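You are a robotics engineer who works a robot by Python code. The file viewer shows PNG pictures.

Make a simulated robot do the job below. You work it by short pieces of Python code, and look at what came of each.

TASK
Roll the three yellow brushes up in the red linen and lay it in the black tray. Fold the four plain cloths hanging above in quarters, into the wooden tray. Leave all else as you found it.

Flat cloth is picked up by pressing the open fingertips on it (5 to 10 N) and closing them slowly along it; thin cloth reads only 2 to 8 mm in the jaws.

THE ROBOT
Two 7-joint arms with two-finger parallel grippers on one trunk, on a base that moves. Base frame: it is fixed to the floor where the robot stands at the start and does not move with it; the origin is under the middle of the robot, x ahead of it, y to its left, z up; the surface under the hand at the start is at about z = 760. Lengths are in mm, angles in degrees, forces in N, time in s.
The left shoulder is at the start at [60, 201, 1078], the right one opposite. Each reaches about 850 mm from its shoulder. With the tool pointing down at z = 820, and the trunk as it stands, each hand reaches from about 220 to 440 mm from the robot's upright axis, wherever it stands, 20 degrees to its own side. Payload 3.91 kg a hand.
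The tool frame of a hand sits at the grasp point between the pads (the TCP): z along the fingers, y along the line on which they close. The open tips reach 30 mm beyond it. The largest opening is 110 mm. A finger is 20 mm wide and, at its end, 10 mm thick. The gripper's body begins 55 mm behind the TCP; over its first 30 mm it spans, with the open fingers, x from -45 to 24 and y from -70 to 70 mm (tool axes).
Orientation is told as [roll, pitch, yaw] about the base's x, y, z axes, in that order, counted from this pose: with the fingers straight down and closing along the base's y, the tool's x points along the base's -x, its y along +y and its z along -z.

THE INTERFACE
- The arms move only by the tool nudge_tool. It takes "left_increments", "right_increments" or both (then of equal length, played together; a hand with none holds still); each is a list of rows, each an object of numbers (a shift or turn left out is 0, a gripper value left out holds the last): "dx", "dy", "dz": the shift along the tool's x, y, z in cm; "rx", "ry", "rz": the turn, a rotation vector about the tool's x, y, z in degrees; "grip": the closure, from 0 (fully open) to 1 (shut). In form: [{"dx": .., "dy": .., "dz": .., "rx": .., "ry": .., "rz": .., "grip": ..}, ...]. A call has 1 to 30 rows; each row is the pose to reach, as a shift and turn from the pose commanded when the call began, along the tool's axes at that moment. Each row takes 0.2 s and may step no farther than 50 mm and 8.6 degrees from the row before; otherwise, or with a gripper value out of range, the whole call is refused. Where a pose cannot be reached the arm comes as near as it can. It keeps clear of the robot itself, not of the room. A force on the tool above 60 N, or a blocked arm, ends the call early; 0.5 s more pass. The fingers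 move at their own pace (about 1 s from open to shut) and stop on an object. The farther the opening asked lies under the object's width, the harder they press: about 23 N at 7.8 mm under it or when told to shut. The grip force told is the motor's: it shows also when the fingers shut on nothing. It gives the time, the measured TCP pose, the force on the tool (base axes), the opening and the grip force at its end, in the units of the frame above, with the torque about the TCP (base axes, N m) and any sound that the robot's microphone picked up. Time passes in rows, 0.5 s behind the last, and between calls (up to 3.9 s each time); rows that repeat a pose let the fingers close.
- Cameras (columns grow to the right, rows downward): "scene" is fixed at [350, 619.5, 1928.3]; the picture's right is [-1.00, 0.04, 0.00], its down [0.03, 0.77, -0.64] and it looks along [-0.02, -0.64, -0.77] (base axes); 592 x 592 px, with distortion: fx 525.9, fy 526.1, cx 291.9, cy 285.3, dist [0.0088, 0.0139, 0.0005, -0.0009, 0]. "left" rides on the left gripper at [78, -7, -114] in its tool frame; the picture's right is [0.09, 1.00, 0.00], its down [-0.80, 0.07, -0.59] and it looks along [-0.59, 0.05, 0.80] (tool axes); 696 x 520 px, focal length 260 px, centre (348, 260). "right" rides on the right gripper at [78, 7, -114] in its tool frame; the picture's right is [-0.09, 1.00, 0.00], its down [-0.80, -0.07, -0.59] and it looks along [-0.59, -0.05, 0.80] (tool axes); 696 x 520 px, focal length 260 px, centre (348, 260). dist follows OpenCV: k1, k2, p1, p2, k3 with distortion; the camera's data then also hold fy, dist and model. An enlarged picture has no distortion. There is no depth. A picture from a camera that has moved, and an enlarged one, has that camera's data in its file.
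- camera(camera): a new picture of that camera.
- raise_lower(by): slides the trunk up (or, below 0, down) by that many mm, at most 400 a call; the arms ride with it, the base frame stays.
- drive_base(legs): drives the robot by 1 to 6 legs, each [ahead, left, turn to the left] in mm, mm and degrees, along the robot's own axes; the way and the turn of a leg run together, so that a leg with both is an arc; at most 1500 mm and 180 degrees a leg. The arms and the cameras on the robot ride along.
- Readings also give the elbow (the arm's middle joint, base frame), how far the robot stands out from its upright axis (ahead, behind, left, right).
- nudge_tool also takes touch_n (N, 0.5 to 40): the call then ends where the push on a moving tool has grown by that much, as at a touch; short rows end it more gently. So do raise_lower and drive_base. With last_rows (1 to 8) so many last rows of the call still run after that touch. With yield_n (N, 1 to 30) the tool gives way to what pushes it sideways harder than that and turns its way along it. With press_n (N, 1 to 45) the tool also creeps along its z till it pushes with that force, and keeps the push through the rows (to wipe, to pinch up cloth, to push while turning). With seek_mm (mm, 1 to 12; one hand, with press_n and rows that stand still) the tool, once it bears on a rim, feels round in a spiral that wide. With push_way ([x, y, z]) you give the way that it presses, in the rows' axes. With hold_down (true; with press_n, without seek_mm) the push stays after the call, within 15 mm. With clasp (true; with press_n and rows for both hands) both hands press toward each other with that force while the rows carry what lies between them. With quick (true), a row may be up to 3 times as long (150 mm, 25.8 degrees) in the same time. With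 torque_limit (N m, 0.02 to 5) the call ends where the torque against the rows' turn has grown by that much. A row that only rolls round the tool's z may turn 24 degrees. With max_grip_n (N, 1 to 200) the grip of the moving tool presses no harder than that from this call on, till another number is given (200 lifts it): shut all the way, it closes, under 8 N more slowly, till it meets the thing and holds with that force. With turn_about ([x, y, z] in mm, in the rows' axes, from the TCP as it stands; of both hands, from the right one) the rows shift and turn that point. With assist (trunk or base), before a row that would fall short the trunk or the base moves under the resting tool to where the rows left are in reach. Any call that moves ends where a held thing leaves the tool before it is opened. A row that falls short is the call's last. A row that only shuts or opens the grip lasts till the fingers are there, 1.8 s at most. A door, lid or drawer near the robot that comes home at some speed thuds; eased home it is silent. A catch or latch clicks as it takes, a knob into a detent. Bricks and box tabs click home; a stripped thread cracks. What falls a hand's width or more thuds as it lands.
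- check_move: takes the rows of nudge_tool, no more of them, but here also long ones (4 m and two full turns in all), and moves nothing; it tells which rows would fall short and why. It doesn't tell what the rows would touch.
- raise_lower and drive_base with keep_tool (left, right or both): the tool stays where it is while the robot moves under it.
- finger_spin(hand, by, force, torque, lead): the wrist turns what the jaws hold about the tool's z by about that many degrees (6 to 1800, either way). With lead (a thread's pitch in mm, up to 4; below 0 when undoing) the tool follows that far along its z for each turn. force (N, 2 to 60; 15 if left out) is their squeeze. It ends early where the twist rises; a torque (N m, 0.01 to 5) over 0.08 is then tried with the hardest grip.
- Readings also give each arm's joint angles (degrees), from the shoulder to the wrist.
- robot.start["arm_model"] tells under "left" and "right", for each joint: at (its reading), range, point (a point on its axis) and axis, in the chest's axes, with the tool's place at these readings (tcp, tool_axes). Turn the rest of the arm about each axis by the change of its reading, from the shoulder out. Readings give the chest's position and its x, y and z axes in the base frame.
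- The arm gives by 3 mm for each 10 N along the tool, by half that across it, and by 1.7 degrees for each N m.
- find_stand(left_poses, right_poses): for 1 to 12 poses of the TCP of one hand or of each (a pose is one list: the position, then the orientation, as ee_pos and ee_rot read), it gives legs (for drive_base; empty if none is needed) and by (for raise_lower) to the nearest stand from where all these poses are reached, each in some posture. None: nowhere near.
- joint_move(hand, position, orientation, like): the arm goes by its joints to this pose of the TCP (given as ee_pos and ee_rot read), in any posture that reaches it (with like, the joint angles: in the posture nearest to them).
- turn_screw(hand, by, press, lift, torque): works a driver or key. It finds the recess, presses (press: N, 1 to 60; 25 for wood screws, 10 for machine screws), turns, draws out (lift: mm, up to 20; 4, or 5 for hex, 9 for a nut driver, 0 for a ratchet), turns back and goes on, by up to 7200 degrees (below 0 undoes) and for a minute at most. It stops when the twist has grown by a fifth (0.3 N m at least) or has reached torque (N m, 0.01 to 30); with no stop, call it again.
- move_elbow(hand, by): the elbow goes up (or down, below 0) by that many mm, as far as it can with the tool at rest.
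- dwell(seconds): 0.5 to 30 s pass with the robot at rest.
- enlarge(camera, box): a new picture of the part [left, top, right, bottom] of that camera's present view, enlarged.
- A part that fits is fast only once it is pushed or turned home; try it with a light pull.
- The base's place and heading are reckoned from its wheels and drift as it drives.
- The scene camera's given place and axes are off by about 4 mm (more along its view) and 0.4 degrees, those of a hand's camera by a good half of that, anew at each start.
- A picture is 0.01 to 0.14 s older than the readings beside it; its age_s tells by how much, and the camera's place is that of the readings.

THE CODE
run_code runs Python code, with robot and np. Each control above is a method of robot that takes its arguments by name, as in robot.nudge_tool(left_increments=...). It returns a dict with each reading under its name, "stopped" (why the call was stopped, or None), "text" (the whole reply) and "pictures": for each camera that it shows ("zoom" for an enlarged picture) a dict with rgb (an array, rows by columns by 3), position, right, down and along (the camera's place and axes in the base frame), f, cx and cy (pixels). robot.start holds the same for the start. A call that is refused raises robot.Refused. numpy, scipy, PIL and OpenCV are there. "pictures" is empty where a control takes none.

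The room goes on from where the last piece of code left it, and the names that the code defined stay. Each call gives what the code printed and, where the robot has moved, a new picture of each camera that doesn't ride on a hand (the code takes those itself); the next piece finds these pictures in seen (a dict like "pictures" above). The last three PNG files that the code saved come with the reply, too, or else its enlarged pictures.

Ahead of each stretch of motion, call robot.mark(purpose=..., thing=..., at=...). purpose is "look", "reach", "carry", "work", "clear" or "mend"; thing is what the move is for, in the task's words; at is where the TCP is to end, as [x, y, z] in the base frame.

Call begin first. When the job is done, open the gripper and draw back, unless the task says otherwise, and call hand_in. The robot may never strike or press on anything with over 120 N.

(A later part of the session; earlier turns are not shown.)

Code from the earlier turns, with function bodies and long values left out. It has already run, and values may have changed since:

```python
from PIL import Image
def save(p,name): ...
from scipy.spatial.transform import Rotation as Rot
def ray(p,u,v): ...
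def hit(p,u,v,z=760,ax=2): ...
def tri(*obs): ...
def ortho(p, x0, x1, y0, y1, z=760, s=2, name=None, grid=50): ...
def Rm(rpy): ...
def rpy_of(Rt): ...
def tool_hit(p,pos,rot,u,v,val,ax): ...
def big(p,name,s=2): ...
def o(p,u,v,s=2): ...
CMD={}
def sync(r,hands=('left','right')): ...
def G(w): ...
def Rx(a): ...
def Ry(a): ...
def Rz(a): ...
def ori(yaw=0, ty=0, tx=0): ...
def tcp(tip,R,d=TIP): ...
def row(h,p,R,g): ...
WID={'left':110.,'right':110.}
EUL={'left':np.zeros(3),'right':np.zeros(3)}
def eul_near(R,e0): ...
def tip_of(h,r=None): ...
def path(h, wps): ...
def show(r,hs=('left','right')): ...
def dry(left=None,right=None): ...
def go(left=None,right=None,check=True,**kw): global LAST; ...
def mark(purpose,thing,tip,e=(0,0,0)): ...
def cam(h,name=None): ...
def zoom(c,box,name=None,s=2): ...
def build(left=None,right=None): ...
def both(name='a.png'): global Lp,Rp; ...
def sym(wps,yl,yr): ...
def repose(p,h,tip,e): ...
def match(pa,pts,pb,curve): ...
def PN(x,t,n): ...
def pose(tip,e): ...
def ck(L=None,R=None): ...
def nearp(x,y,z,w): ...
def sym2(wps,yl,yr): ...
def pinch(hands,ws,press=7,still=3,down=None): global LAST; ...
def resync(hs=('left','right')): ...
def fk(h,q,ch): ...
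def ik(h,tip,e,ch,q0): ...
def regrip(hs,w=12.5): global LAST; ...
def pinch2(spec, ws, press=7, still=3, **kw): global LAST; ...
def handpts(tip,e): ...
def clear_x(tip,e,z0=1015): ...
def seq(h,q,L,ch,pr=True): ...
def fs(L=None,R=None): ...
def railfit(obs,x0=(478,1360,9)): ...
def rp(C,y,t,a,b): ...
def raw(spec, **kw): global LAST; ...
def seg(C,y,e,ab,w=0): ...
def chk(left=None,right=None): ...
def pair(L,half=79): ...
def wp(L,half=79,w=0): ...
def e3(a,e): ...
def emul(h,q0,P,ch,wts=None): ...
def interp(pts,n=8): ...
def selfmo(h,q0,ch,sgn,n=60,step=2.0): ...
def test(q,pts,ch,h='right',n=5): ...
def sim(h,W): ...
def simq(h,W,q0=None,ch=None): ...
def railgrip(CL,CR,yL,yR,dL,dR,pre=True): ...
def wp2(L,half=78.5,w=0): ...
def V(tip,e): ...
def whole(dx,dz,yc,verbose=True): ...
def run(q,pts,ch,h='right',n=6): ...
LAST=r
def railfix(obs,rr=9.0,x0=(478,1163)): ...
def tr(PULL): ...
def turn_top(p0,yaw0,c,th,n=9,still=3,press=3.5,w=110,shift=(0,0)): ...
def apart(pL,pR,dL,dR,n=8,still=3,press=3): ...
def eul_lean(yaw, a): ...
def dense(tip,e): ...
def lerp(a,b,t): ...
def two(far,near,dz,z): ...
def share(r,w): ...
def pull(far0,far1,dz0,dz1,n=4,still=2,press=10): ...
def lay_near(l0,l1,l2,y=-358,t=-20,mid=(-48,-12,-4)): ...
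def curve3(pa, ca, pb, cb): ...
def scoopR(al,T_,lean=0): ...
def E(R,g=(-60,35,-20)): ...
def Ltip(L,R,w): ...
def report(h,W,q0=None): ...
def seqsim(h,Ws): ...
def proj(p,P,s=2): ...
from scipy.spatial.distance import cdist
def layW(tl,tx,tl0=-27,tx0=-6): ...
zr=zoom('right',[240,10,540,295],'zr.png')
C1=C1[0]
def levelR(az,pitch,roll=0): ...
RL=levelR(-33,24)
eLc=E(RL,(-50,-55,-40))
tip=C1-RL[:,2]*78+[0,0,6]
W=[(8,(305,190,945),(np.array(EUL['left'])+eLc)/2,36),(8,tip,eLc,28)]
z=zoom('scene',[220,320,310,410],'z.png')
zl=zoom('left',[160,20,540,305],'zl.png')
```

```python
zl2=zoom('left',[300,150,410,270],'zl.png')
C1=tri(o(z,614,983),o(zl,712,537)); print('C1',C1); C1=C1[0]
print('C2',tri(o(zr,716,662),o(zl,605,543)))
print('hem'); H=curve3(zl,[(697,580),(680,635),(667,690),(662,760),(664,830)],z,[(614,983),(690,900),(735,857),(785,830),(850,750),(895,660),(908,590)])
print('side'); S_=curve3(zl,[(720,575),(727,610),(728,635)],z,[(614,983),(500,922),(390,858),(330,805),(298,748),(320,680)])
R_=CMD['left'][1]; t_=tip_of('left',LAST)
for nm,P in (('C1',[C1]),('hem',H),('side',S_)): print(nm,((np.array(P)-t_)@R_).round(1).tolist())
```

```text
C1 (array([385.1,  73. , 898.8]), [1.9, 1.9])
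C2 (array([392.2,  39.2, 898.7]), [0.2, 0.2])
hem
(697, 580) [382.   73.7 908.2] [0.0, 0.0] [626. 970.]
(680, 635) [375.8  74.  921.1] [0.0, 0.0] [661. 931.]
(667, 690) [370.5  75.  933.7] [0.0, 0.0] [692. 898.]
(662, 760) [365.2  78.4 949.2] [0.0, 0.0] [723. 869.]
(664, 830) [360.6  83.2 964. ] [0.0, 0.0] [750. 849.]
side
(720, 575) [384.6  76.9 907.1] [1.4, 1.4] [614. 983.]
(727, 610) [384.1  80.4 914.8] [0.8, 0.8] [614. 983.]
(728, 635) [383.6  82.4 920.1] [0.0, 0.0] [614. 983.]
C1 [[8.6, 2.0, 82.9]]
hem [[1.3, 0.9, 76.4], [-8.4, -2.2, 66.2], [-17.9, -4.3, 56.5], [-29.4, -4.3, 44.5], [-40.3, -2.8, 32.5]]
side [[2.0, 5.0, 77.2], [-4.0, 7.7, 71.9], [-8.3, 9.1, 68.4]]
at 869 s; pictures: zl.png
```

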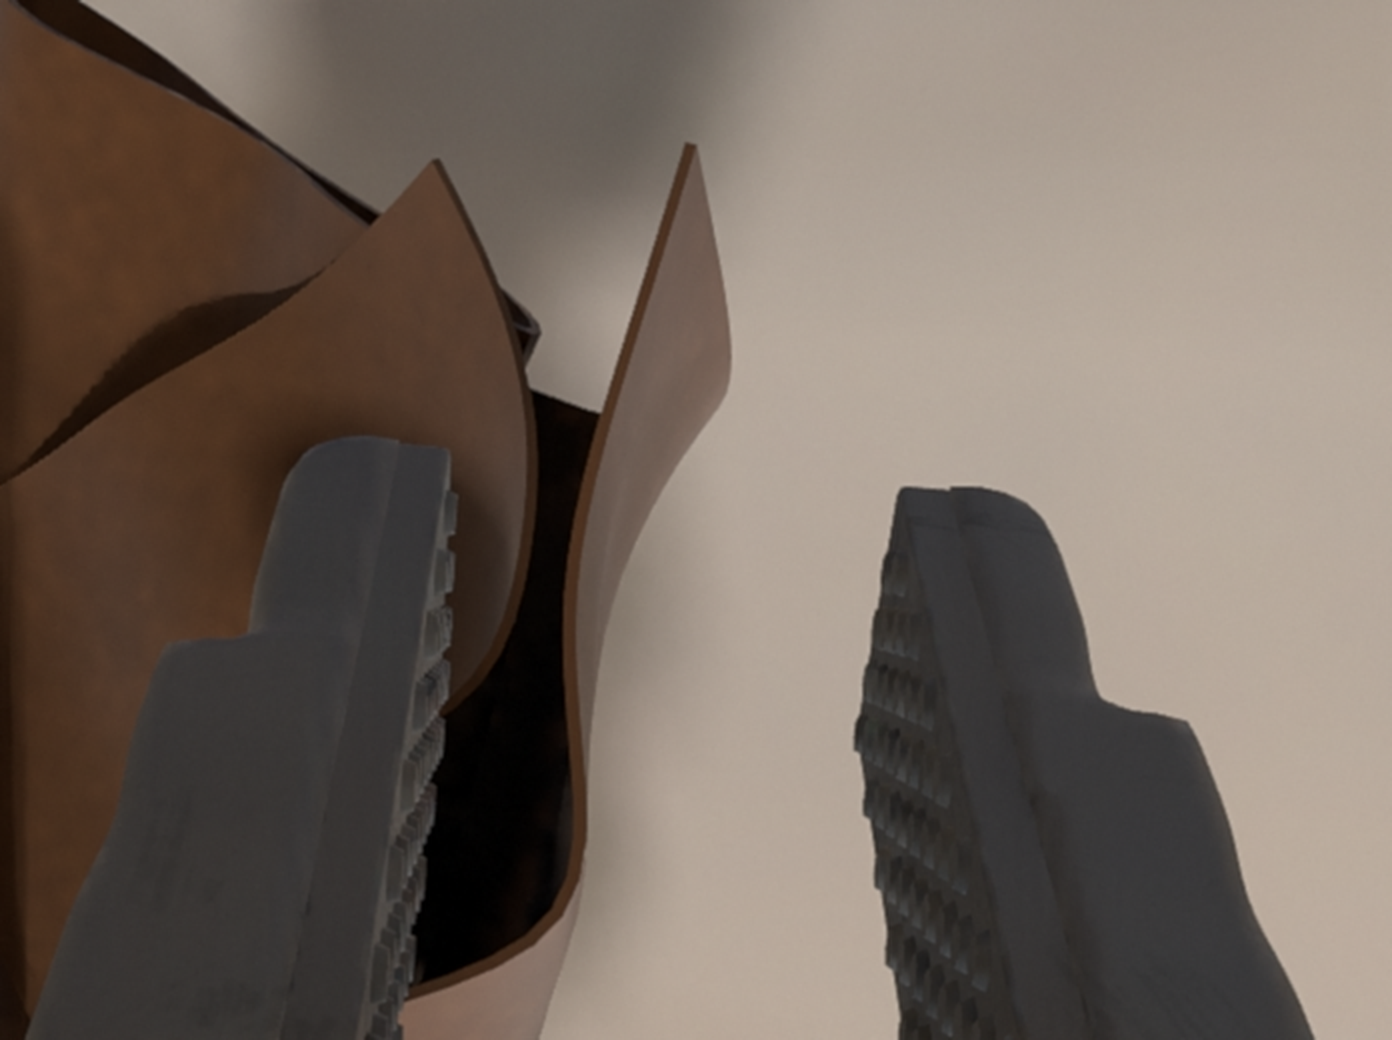

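```python
resync(('left',)); R_=CMD['left'][1]; t_=tip_of('left'); eL_=EUL['left'].copy()
p1=t_+R_@np.array([-1.5,2,92.])
mark('mend','brown cloth',p1,eL_)
r=go(left=[(8,p1,None,22)])
zl=zoom('left',[270,140,430,290],'zl0.png')
r=go(left=[(3,p1+R_[:,1]*-1.5,None,0),(3,None,None,0)],max_grip_n=200)
zl=zoom('left',[230,100,470,290],'zl.png'); z=zoom('scene',[220,320,310,410],'z.png'); Image.open('zl0.png').save('zl0.png')
```

```text
left: tip [396.3  66.9 903.9] eul [-57.9 -49.8 -50.8] F [0. 0. 0.] w 22.4 gf 0.1 elb [ 104.  474. 1023.] q [  54   80   70  123 -156   40   66]
t 871.4 stopped: None chest z 1057.1
  >> ["left joints allow a turn about the tool's z of: [250.0, -150.0]", 'stops so far: 2']
left: tip [395.1  65.4 904.5] eul [-57.9 -49.9 -50.8] F [ 0.1 -0.1 -0.1] w 2.0 gf 17.3 elb [ 105.  473. 1022.] q [  54   80   70  123 -156   40   66]
t 873.6 stopped: None chest z 1057.1
  >> ['left_mean force: [0.11, -0.11, -0.08]', 'right_mean force: [1.07, -0.11, 0.02]', "left joints allow a turn about the tool's z of: [250.0, -150.0]", 'stops so far: 2']
at 874 s; pictures: scene, zl.png, z.png, zl0.png
```

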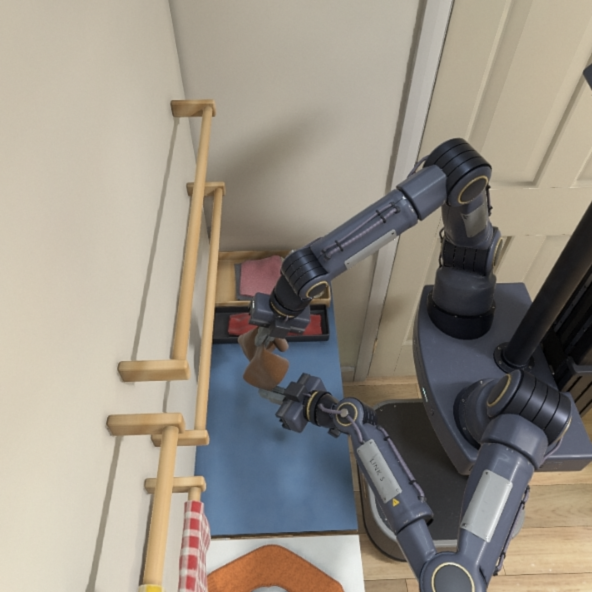

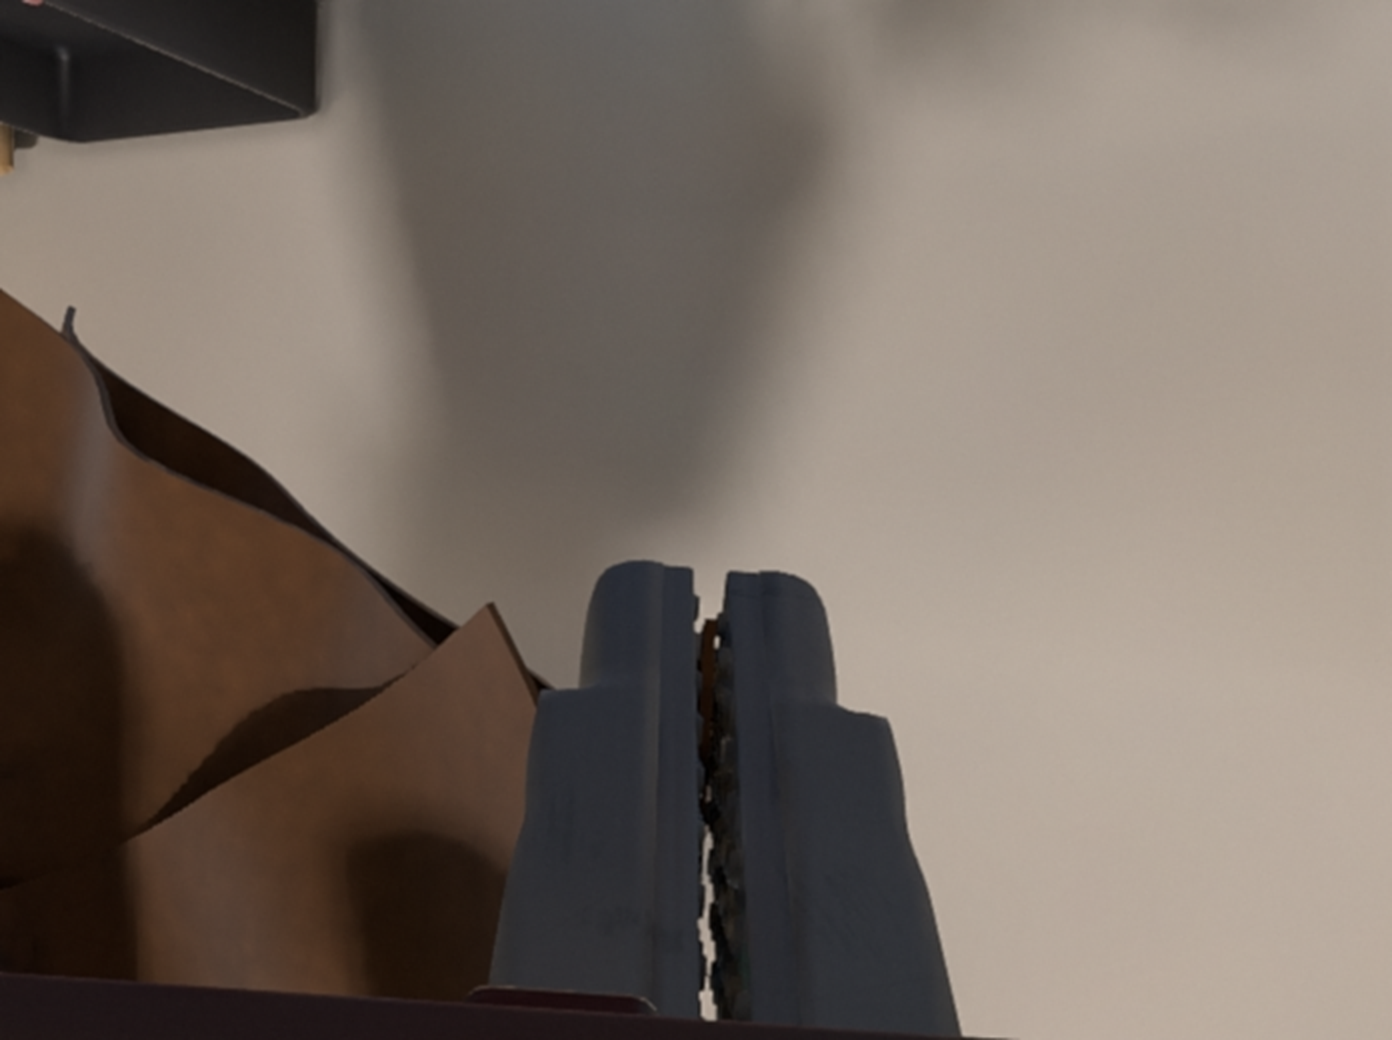

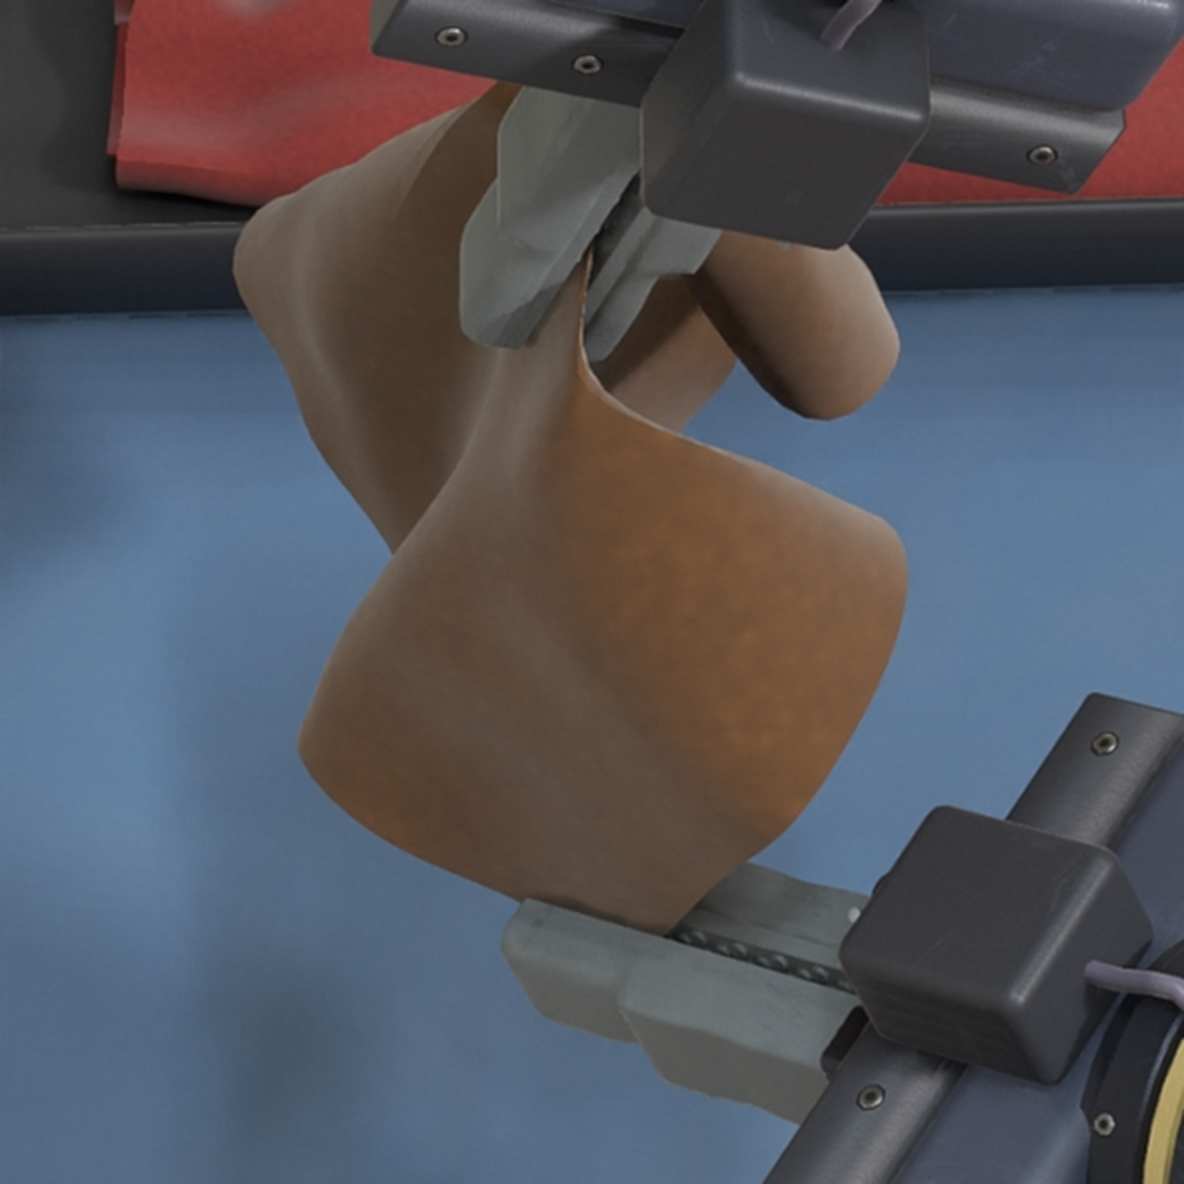

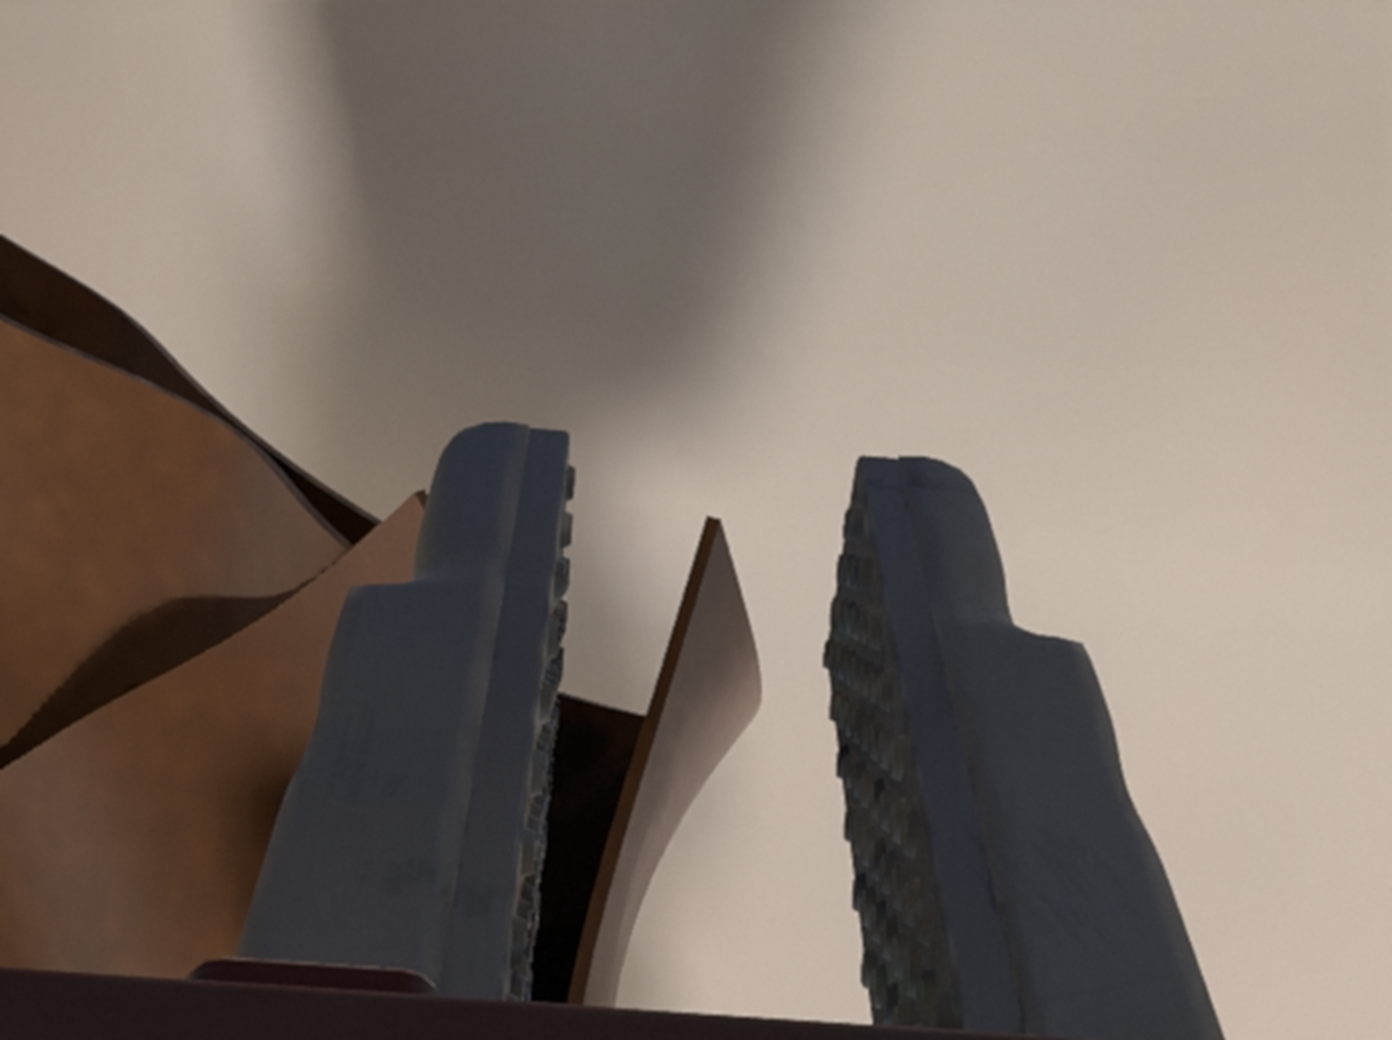

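```python
tl=tip_of('left'); tr_=tip_of('right'); eL_=EUL['left'].copy(); print(tl,tr_,eL_)
WL=[(7,tl+[-12,22,120],eL_+[-4,3,5],0),(6,(372,115,1105),(-72,-42,-30),0),(8,(365,118,1175),(-90,-34,-4),0)]
WR=[(7,tr_+[-8,-8,72],(90,-22,6),0),(3,(380,-25,1095),(90,-24,8),26),(11,(335,-110,1060),(70,-36,22),28)]
E_,Q,P=simq('left',WL); print(E_[-1].round(),Q[-1].round(),np.abs(np.diff(Q,axis=0)).max().round(),np.abs(Q).max(0).round())
E2,Q2,P2=simq('right',WR); print(E2[-1].round(),Q2[-1].round(),np.abs(np.diff(Q2,axis=0)).max().round())
print([round(cdist(dense(a[:3],a[3:6]),dense(b[:3],b[3:6])).min()) for a,b in zip(P,P2)])
print([round(np.linalg.norm(a[:3]-b[:3])) for a,b in zip(P,P2)])
print([clear_x(v[:3],v[3:6],1140) for v in P],[clear_x(v[:3],v[3:6],1140) for v in P2])
```

```text
[394.9  64.7 904. ] [ 395.   15. 1015.] [-58.1 -49.8 -50.9]
[  42.  373. 1316.] [ 29.  27.  79.  91. -63.  76. -36.] 17.0 [ 55.  78.  87. 124. 154.  76.  66.]
[ -61. -274. 1386.] [-55.   9. -43. 117.  -1.  21. -54.] 4.0
[60, 59, 57, 56, 55, 49, 42, 39, 44, 54, 64, 73, 82, 91, 101, 112, 123, 131, 139, 145, 149]
[120, 118, 114, 111, 107, 104, 102, 105, 117, 131, 144, 157, 170, 182, 195, 208, 221, 233, 244, 252, 257]
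[None, None, None, None, 238, 288, 328, 350, 376, 376, 375, 375, 375, 375, 375, 376, 376, 376, 376, 376, 376] [421, 427, 426, 425, 423, 422, 420, 418, 414, 409, 405, 399, 394, 388, 381, 375, 369, 363, 358, 354, 351]
at 874 s; pictures: none, as the robot has not moved
```

```python
WL=[(7,tl+[-12,24,120],eL_+[-2,2,2],0),(4,(379,96,1055),(-63,-46,-44),0),(6,(372,112,1125),(-74,-41,-26),0),(7,(365,118,1175),(-90,-34,-4),0)]
WR=[(7,tr_+[-8,-10,76],(90,-22,8),0),(3,(383,0,1100),(90,-23,10),26),(3,(375,-25,1104),(88,-25,12),28),(11,(335,-110,1060),(70,-36,22),28)]
E_,Q,P=simq('left',WL); print(E_[-1].round(),Q[-1].round(),np.abs(np.diff(Q,axis=0)).max().round())
E2,Q2,P2=simq('right',WR)
print([round(cdist(dense(a[:3],a[3:6]),dense(b[:3],b[3:6])).min()) for a,b in zip(P,P2)])
print([round(np.linalg.norm(a[:3]-b[:3])) for a,b in zip(P,P2)])
mark('mend','brown cloth',(365,118,1175),(-90,-34,-4))
r=go(left=WL,right=WR,max_grip_n=200)
both('a.png'); z=zoom('scene',[205,310,335,440],'z.png')
```

```text
[  45.  374. 1314.] [ 29.  27.  80.  91. -64.  76. -36.] 14.0
[60, 60, 61, 61, 57, 55, 52, 50, 49, 48, 48, 52, 57, 63, 69, 76, 86, 97, 109, 121, 130, 138, 144, 149]
[119, 117, 114, 111, 109, 108, 107, 107, 107, 108, 112, 120, 129, 139, 150, 163, 177, 191, 205, 219, 231, 243, 251, 257]
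left: tip [ 364.6  117.1 1174.7] eul [-89.9 -33.8  -4. ] F [ 0.1  0.1 -0.6] w 2.0 gf 16.4 elb [  43.  373. 1315.] q [ 29  27  80  91 -64  76 -36]
right: tip [ 334.9 -111.2 1058.6] eul [ 70.3 -35.8  21.9] F [0.9 0.3 0.4] w 28.6 gf 0.1 elb [ -61. -277. 1386.] q [-54   9 -42 117  -2  21 -54]
t 878.8 stopped: None chest z 1057.6
  >> ["left joints allow a turn about the tool's z of: [140.0, -220.0]", "right joints allow a turn about the tool's z of: [290.0, -130.0]", 'stops so far: 2']
at 880 s; pictures: scene, a.png, z.png
```

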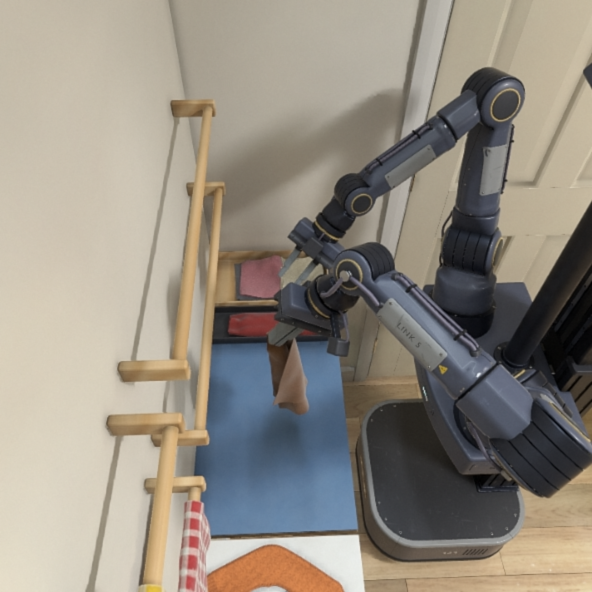

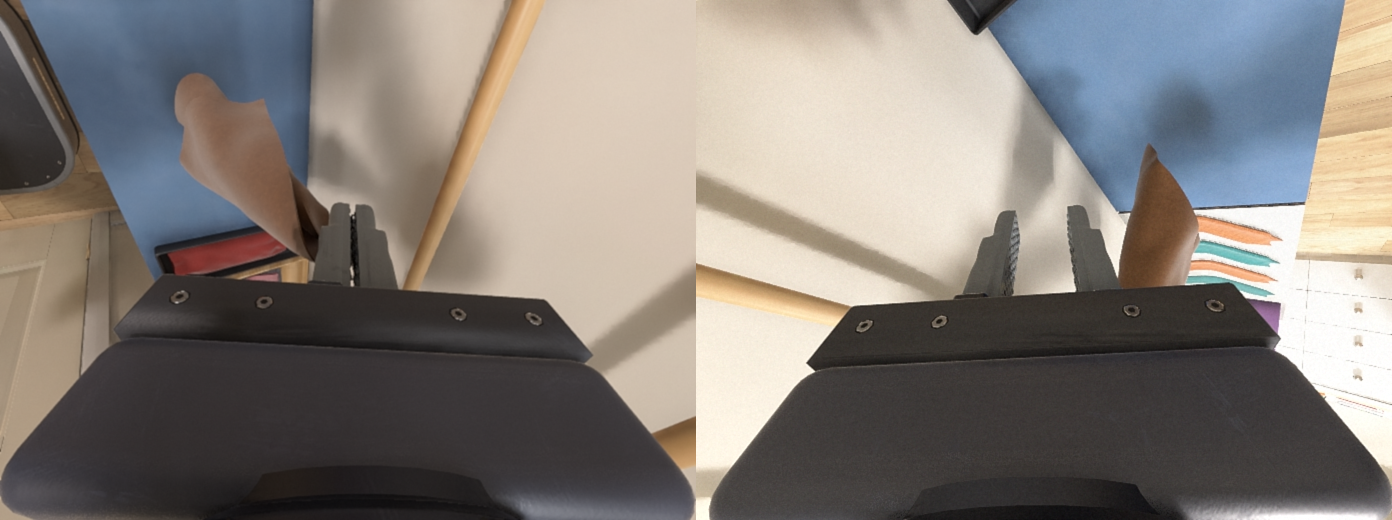

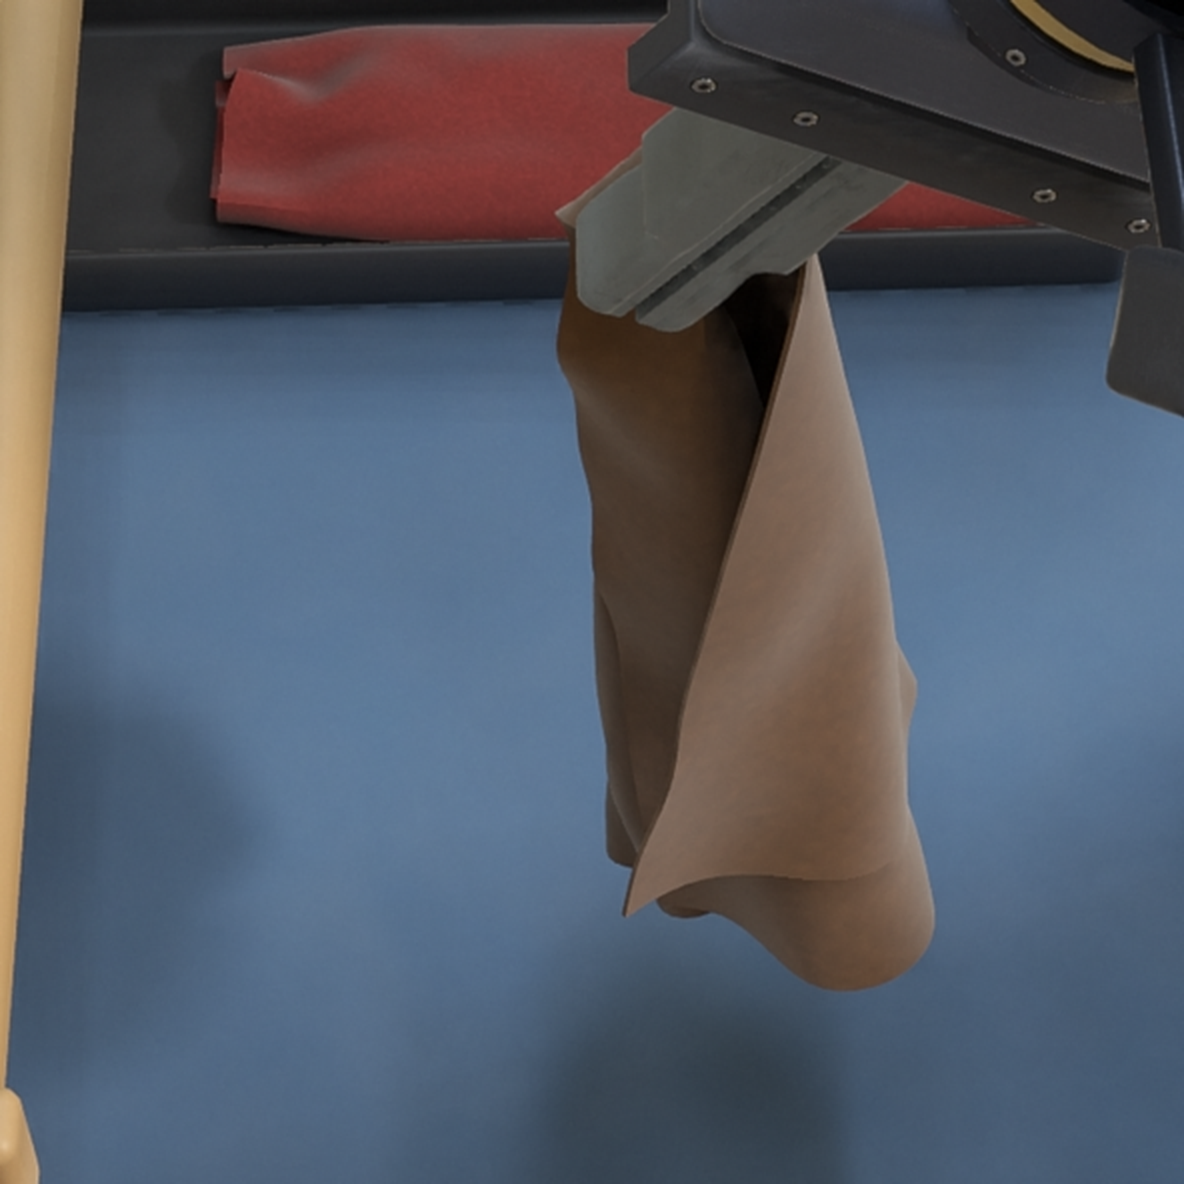

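```python
zl=zoom('left',[150,55,370,280],'zl.png'); zr=zoom('right',[380,120,560,300],'zr.png'); z=zoom('scene',[255,330,325,420],'z.png')
```

```text
at 884 s; pictures: zl.png, zr.png, z.png
```

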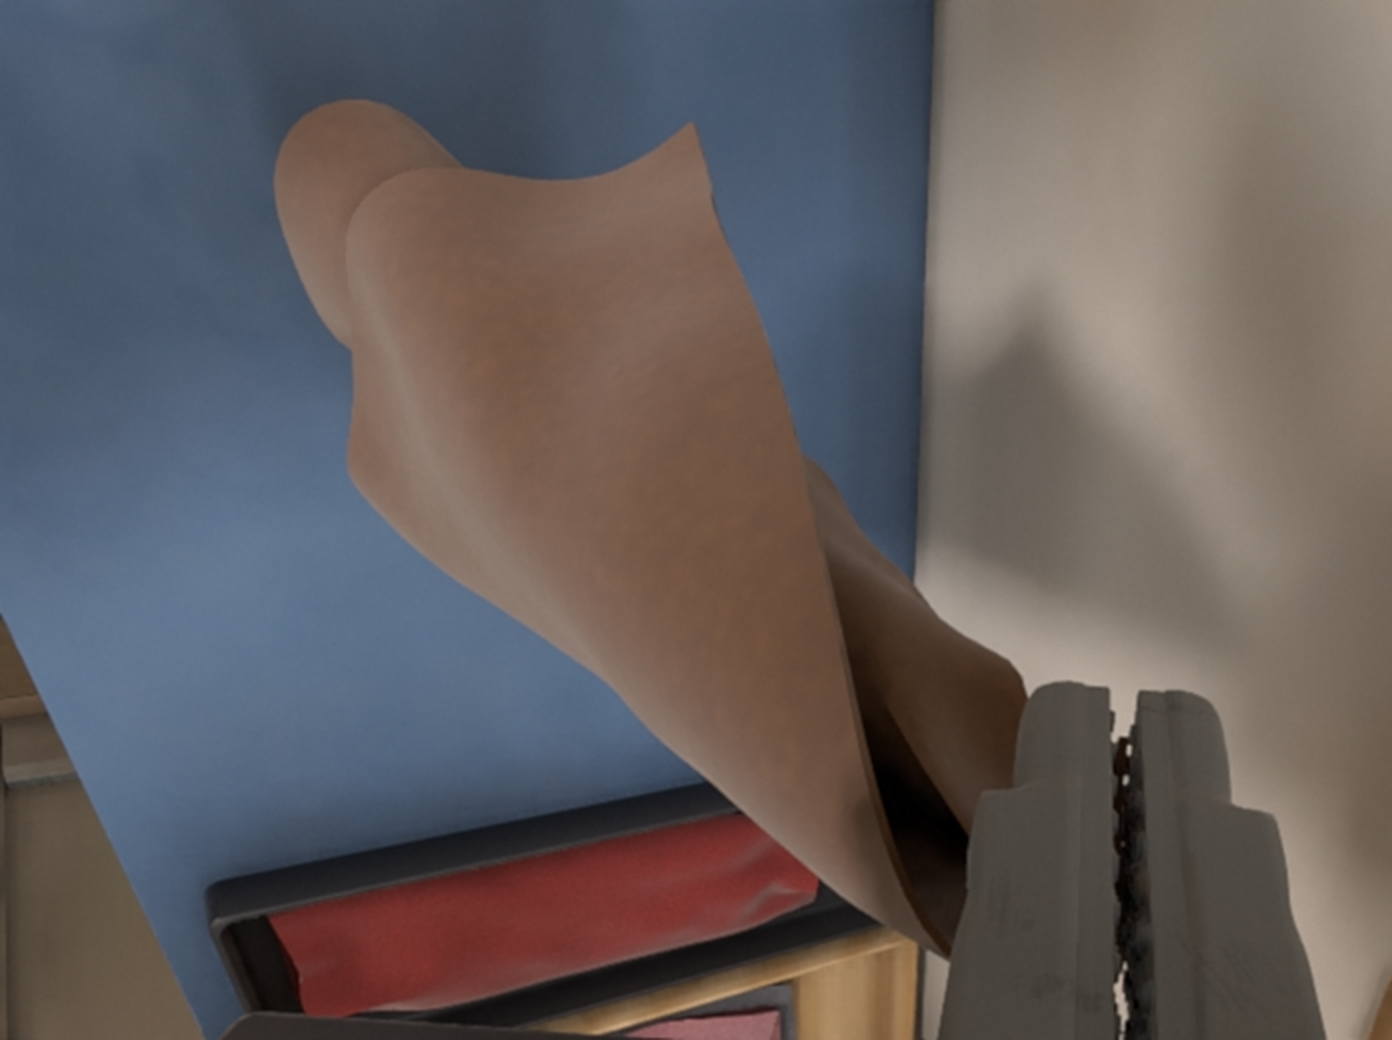

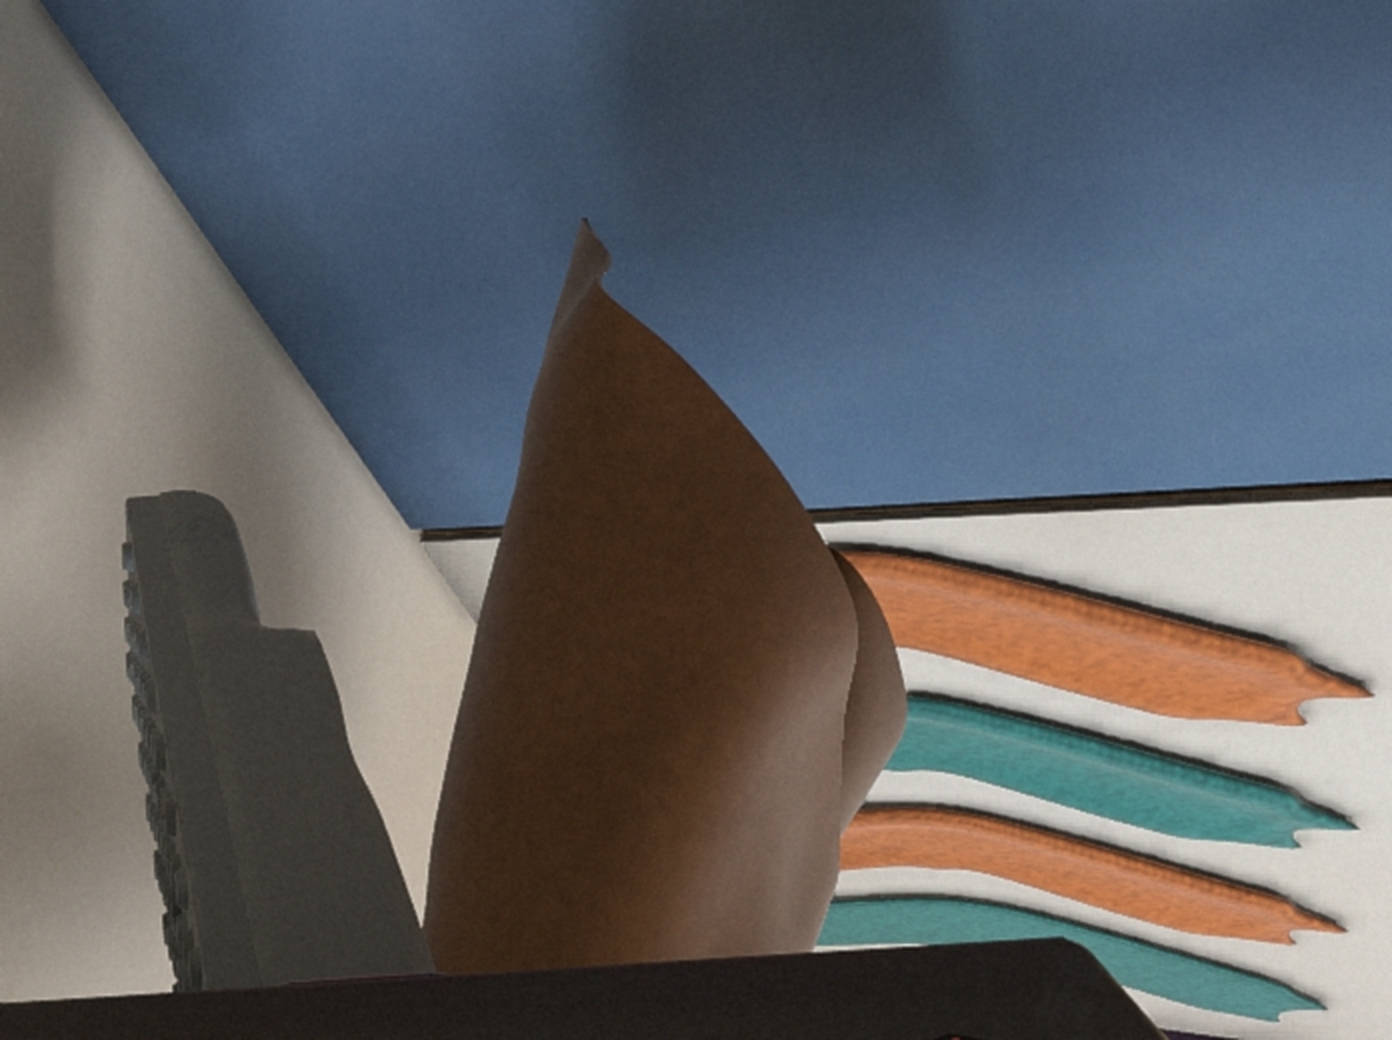

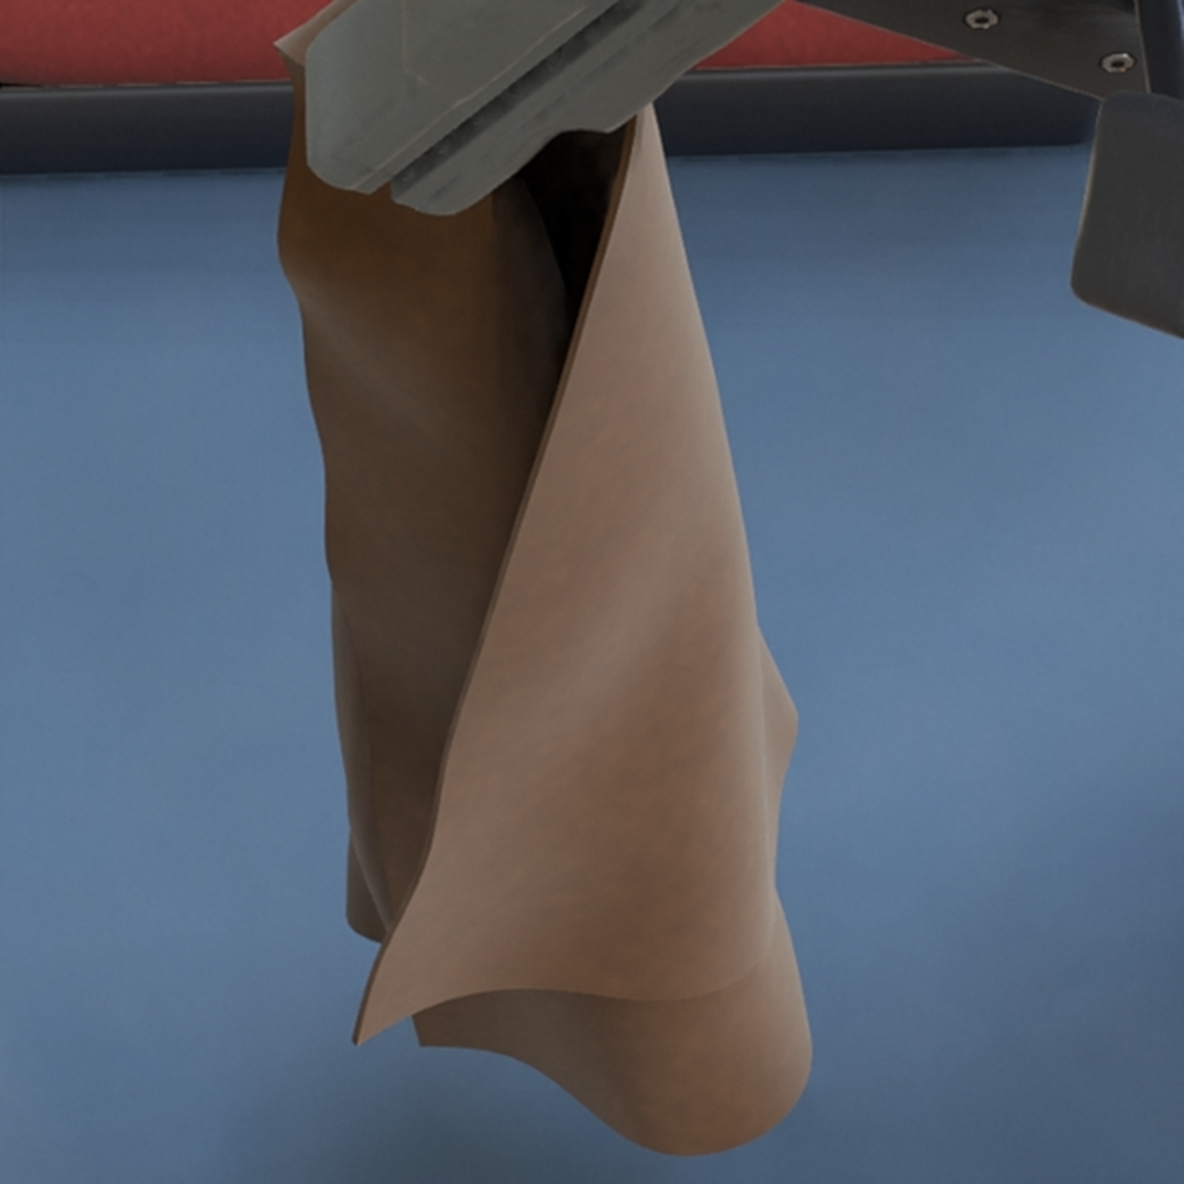

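```python
import inspect
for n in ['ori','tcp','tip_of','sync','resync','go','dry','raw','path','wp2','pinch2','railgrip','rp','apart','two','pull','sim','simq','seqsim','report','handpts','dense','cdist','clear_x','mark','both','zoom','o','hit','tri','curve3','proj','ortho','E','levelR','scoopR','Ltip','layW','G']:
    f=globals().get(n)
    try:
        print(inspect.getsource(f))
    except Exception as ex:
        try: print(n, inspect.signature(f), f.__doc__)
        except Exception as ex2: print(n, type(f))
print(CMD,EUL,WID)
both('a.png')
```

```text
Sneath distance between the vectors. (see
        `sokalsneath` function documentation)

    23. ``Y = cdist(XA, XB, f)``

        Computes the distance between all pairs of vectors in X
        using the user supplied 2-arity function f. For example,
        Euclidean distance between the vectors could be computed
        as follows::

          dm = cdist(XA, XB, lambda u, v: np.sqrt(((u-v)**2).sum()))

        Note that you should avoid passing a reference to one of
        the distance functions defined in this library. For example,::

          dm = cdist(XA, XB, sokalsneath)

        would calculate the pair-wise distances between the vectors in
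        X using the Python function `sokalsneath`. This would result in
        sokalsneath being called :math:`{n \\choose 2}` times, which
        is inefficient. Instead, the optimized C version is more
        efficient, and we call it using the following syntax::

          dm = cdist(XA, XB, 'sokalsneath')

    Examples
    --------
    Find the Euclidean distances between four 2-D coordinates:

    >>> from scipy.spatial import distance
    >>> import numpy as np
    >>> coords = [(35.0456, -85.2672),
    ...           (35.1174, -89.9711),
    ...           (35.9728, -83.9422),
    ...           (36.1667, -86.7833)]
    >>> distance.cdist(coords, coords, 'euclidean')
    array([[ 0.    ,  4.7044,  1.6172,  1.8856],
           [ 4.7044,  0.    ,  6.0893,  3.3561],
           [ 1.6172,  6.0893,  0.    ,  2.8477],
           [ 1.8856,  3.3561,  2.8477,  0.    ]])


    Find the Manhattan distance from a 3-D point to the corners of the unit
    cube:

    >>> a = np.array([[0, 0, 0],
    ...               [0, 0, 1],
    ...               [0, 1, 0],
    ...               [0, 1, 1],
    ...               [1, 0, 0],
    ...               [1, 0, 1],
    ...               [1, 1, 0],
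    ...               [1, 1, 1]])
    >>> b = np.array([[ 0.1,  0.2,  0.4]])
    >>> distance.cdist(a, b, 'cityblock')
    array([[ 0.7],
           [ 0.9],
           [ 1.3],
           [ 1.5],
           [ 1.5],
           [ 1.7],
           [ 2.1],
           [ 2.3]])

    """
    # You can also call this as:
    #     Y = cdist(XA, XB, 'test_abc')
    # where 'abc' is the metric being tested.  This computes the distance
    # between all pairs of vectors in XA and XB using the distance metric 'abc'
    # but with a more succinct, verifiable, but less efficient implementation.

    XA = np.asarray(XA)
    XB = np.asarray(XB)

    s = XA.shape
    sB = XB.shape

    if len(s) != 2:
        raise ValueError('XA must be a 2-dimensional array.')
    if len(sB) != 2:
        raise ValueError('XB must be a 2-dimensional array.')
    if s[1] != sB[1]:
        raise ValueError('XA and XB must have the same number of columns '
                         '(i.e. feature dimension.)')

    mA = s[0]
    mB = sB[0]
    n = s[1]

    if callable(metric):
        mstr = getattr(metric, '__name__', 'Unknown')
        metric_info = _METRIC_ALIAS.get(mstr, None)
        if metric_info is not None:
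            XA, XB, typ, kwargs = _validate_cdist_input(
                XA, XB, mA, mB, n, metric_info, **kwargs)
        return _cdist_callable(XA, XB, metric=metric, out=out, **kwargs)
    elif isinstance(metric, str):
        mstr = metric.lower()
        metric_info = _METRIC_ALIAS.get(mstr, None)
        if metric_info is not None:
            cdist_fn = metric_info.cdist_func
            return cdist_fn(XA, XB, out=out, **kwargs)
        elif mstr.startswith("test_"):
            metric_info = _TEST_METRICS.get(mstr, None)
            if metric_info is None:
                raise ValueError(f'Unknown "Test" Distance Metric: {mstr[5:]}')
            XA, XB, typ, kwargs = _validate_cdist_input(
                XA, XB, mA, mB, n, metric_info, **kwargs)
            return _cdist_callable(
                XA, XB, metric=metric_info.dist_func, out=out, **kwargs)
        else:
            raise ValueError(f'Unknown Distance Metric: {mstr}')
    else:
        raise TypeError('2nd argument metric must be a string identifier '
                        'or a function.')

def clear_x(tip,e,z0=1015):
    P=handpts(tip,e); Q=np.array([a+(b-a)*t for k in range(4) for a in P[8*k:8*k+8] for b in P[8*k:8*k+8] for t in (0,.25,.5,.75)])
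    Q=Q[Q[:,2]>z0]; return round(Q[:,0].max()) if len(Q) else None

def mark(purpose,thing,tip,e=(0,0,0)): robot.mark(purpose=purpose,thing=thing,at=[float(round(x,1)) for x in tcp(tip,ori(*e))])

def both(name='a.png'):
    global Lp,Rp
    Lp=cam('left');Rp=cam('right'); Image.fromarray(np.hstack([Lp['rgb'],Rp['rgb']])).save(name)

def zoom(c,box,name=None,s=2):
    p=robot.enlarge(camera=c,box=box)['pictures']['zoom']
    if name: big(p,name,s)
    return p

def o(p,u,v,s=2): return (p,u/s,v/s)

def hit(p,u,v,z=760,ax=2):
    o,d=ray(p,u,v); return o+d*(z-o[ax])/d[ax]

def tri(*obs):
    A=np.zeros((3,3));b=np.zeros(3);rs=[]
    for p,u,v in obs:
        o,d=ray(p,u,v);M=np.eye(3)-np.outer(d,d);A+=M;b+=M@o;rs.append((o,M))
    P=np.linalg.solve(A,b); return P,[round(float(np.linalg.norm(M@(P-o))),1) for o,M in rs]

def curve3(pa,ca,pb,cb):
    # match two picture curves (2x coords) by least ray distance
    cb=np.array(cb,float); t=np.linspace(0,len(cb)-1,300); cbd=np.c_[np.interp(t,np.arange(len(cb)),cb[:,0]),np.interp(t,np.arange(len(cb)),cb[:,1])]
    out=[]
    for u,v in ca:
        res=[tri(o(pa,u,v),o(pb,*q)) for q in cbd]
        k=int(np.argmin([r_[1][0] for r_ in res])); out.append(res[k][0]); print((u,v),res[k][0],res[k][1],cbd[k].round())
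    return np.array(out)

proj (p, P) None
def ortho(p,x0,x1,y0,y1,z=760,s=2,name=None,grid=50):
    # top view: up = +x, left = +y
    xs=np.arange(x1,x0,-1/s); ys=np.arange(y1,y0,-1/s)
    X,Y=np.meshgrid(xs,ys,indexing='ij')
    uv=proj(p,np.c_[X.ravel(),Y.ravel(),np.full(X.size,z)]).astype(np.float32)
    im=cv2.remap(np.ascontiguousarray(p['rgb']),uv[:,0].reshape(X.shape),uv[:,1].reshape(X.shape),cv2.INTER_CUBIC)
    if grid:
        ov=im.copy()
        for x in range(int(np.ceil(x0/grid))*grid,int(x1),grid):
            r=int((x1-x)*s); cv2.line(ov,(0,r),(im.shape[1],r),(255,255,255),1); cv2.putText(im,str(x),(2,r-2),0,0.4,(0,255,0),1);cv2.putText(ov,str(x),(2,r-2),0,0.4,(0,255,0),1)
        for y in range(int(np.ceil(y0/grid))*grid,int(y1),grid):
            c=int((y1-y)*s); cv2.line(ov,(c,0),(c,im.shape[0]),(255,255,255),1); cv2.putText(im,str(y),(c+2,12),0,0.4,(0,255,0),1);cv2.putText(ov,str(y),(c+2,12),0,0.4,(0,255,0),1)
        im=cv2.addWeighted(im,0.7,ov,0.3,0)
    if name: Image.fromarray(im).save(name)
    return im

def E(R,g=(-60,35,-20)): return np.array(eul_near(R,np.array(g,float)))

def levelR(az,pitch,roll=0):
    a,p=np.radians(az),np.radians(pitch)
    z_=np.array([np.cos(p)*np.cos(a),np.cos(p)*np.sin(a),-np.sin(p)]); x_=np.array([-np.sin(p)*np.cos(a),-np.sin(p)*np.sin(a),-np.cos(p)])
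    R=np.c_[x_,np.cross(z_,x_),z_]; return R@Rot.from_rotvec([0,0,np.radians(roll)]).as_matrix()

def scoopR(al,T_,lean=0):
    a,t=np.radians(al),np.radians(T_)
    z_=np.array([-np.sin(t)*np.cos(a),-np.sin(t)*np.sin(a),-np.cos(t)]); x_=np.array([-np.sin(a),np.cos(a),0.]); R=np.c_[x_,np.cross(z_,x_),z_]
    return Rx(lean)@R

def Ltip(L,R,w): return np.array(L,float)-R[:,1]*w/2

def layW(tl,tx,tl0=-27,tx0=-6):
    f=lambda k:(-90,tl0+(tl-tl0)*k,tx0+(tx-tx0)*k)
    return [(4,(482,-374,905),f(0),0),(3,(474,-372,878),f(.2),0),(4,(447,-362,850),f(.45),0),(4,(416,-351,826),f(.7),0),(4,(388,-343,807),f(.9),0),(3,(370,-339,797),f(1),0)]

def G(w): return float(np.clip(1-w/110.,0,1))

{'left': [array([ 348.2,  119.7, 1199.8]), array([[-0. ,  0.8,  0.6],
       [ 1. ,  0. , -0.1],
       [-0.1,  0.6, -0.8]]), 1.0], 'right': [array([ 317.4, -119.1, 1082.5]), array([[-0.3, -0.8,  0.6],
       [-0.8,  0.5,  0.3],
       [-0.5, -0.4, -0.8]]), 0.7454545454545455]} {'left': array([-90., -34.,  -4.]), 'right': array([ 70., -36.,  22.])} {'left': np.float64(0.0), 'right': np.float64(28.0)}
at 884 s; pictures: a.png
```

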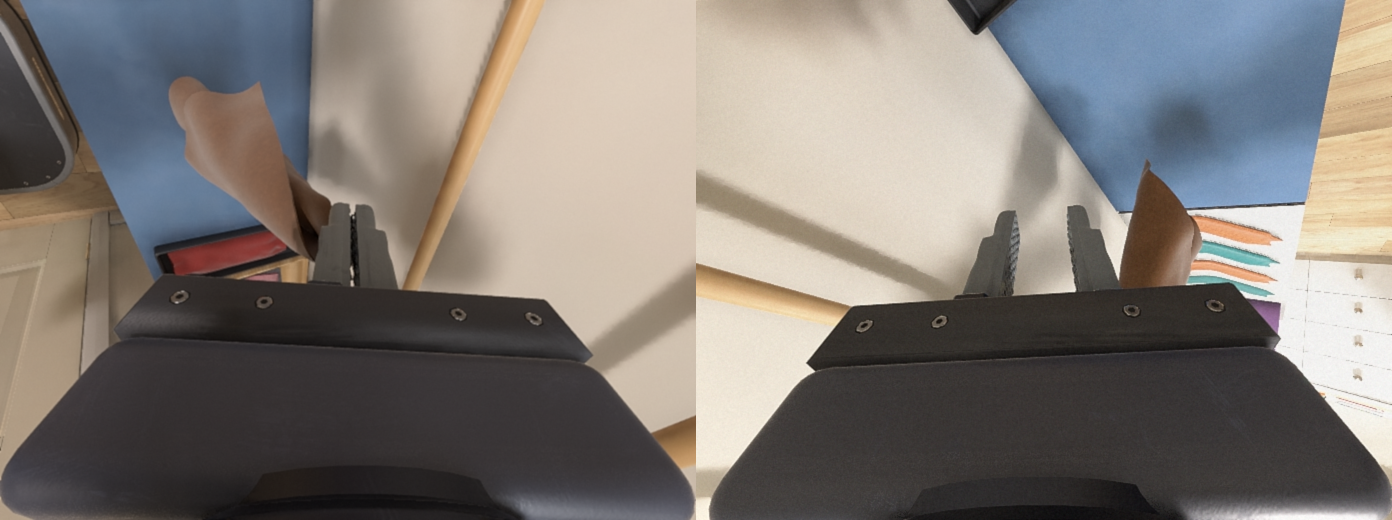

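```python
z=zoom('scene',[250,320,335,425],'a.png',2)
zl=zoom('left',[150,55,370,280],'b.png',2)
zr=zoom('right',[380,120,560,300],'c.png',2)
print(z['rgb'].shape,zl['rgb'].shape,zr['rgb'].shape)
```

```text
(592, 592, 3) (520, 696, 3) (520, 696, 3)
at 884 s; pictures: a.png, b.png, c.png
```

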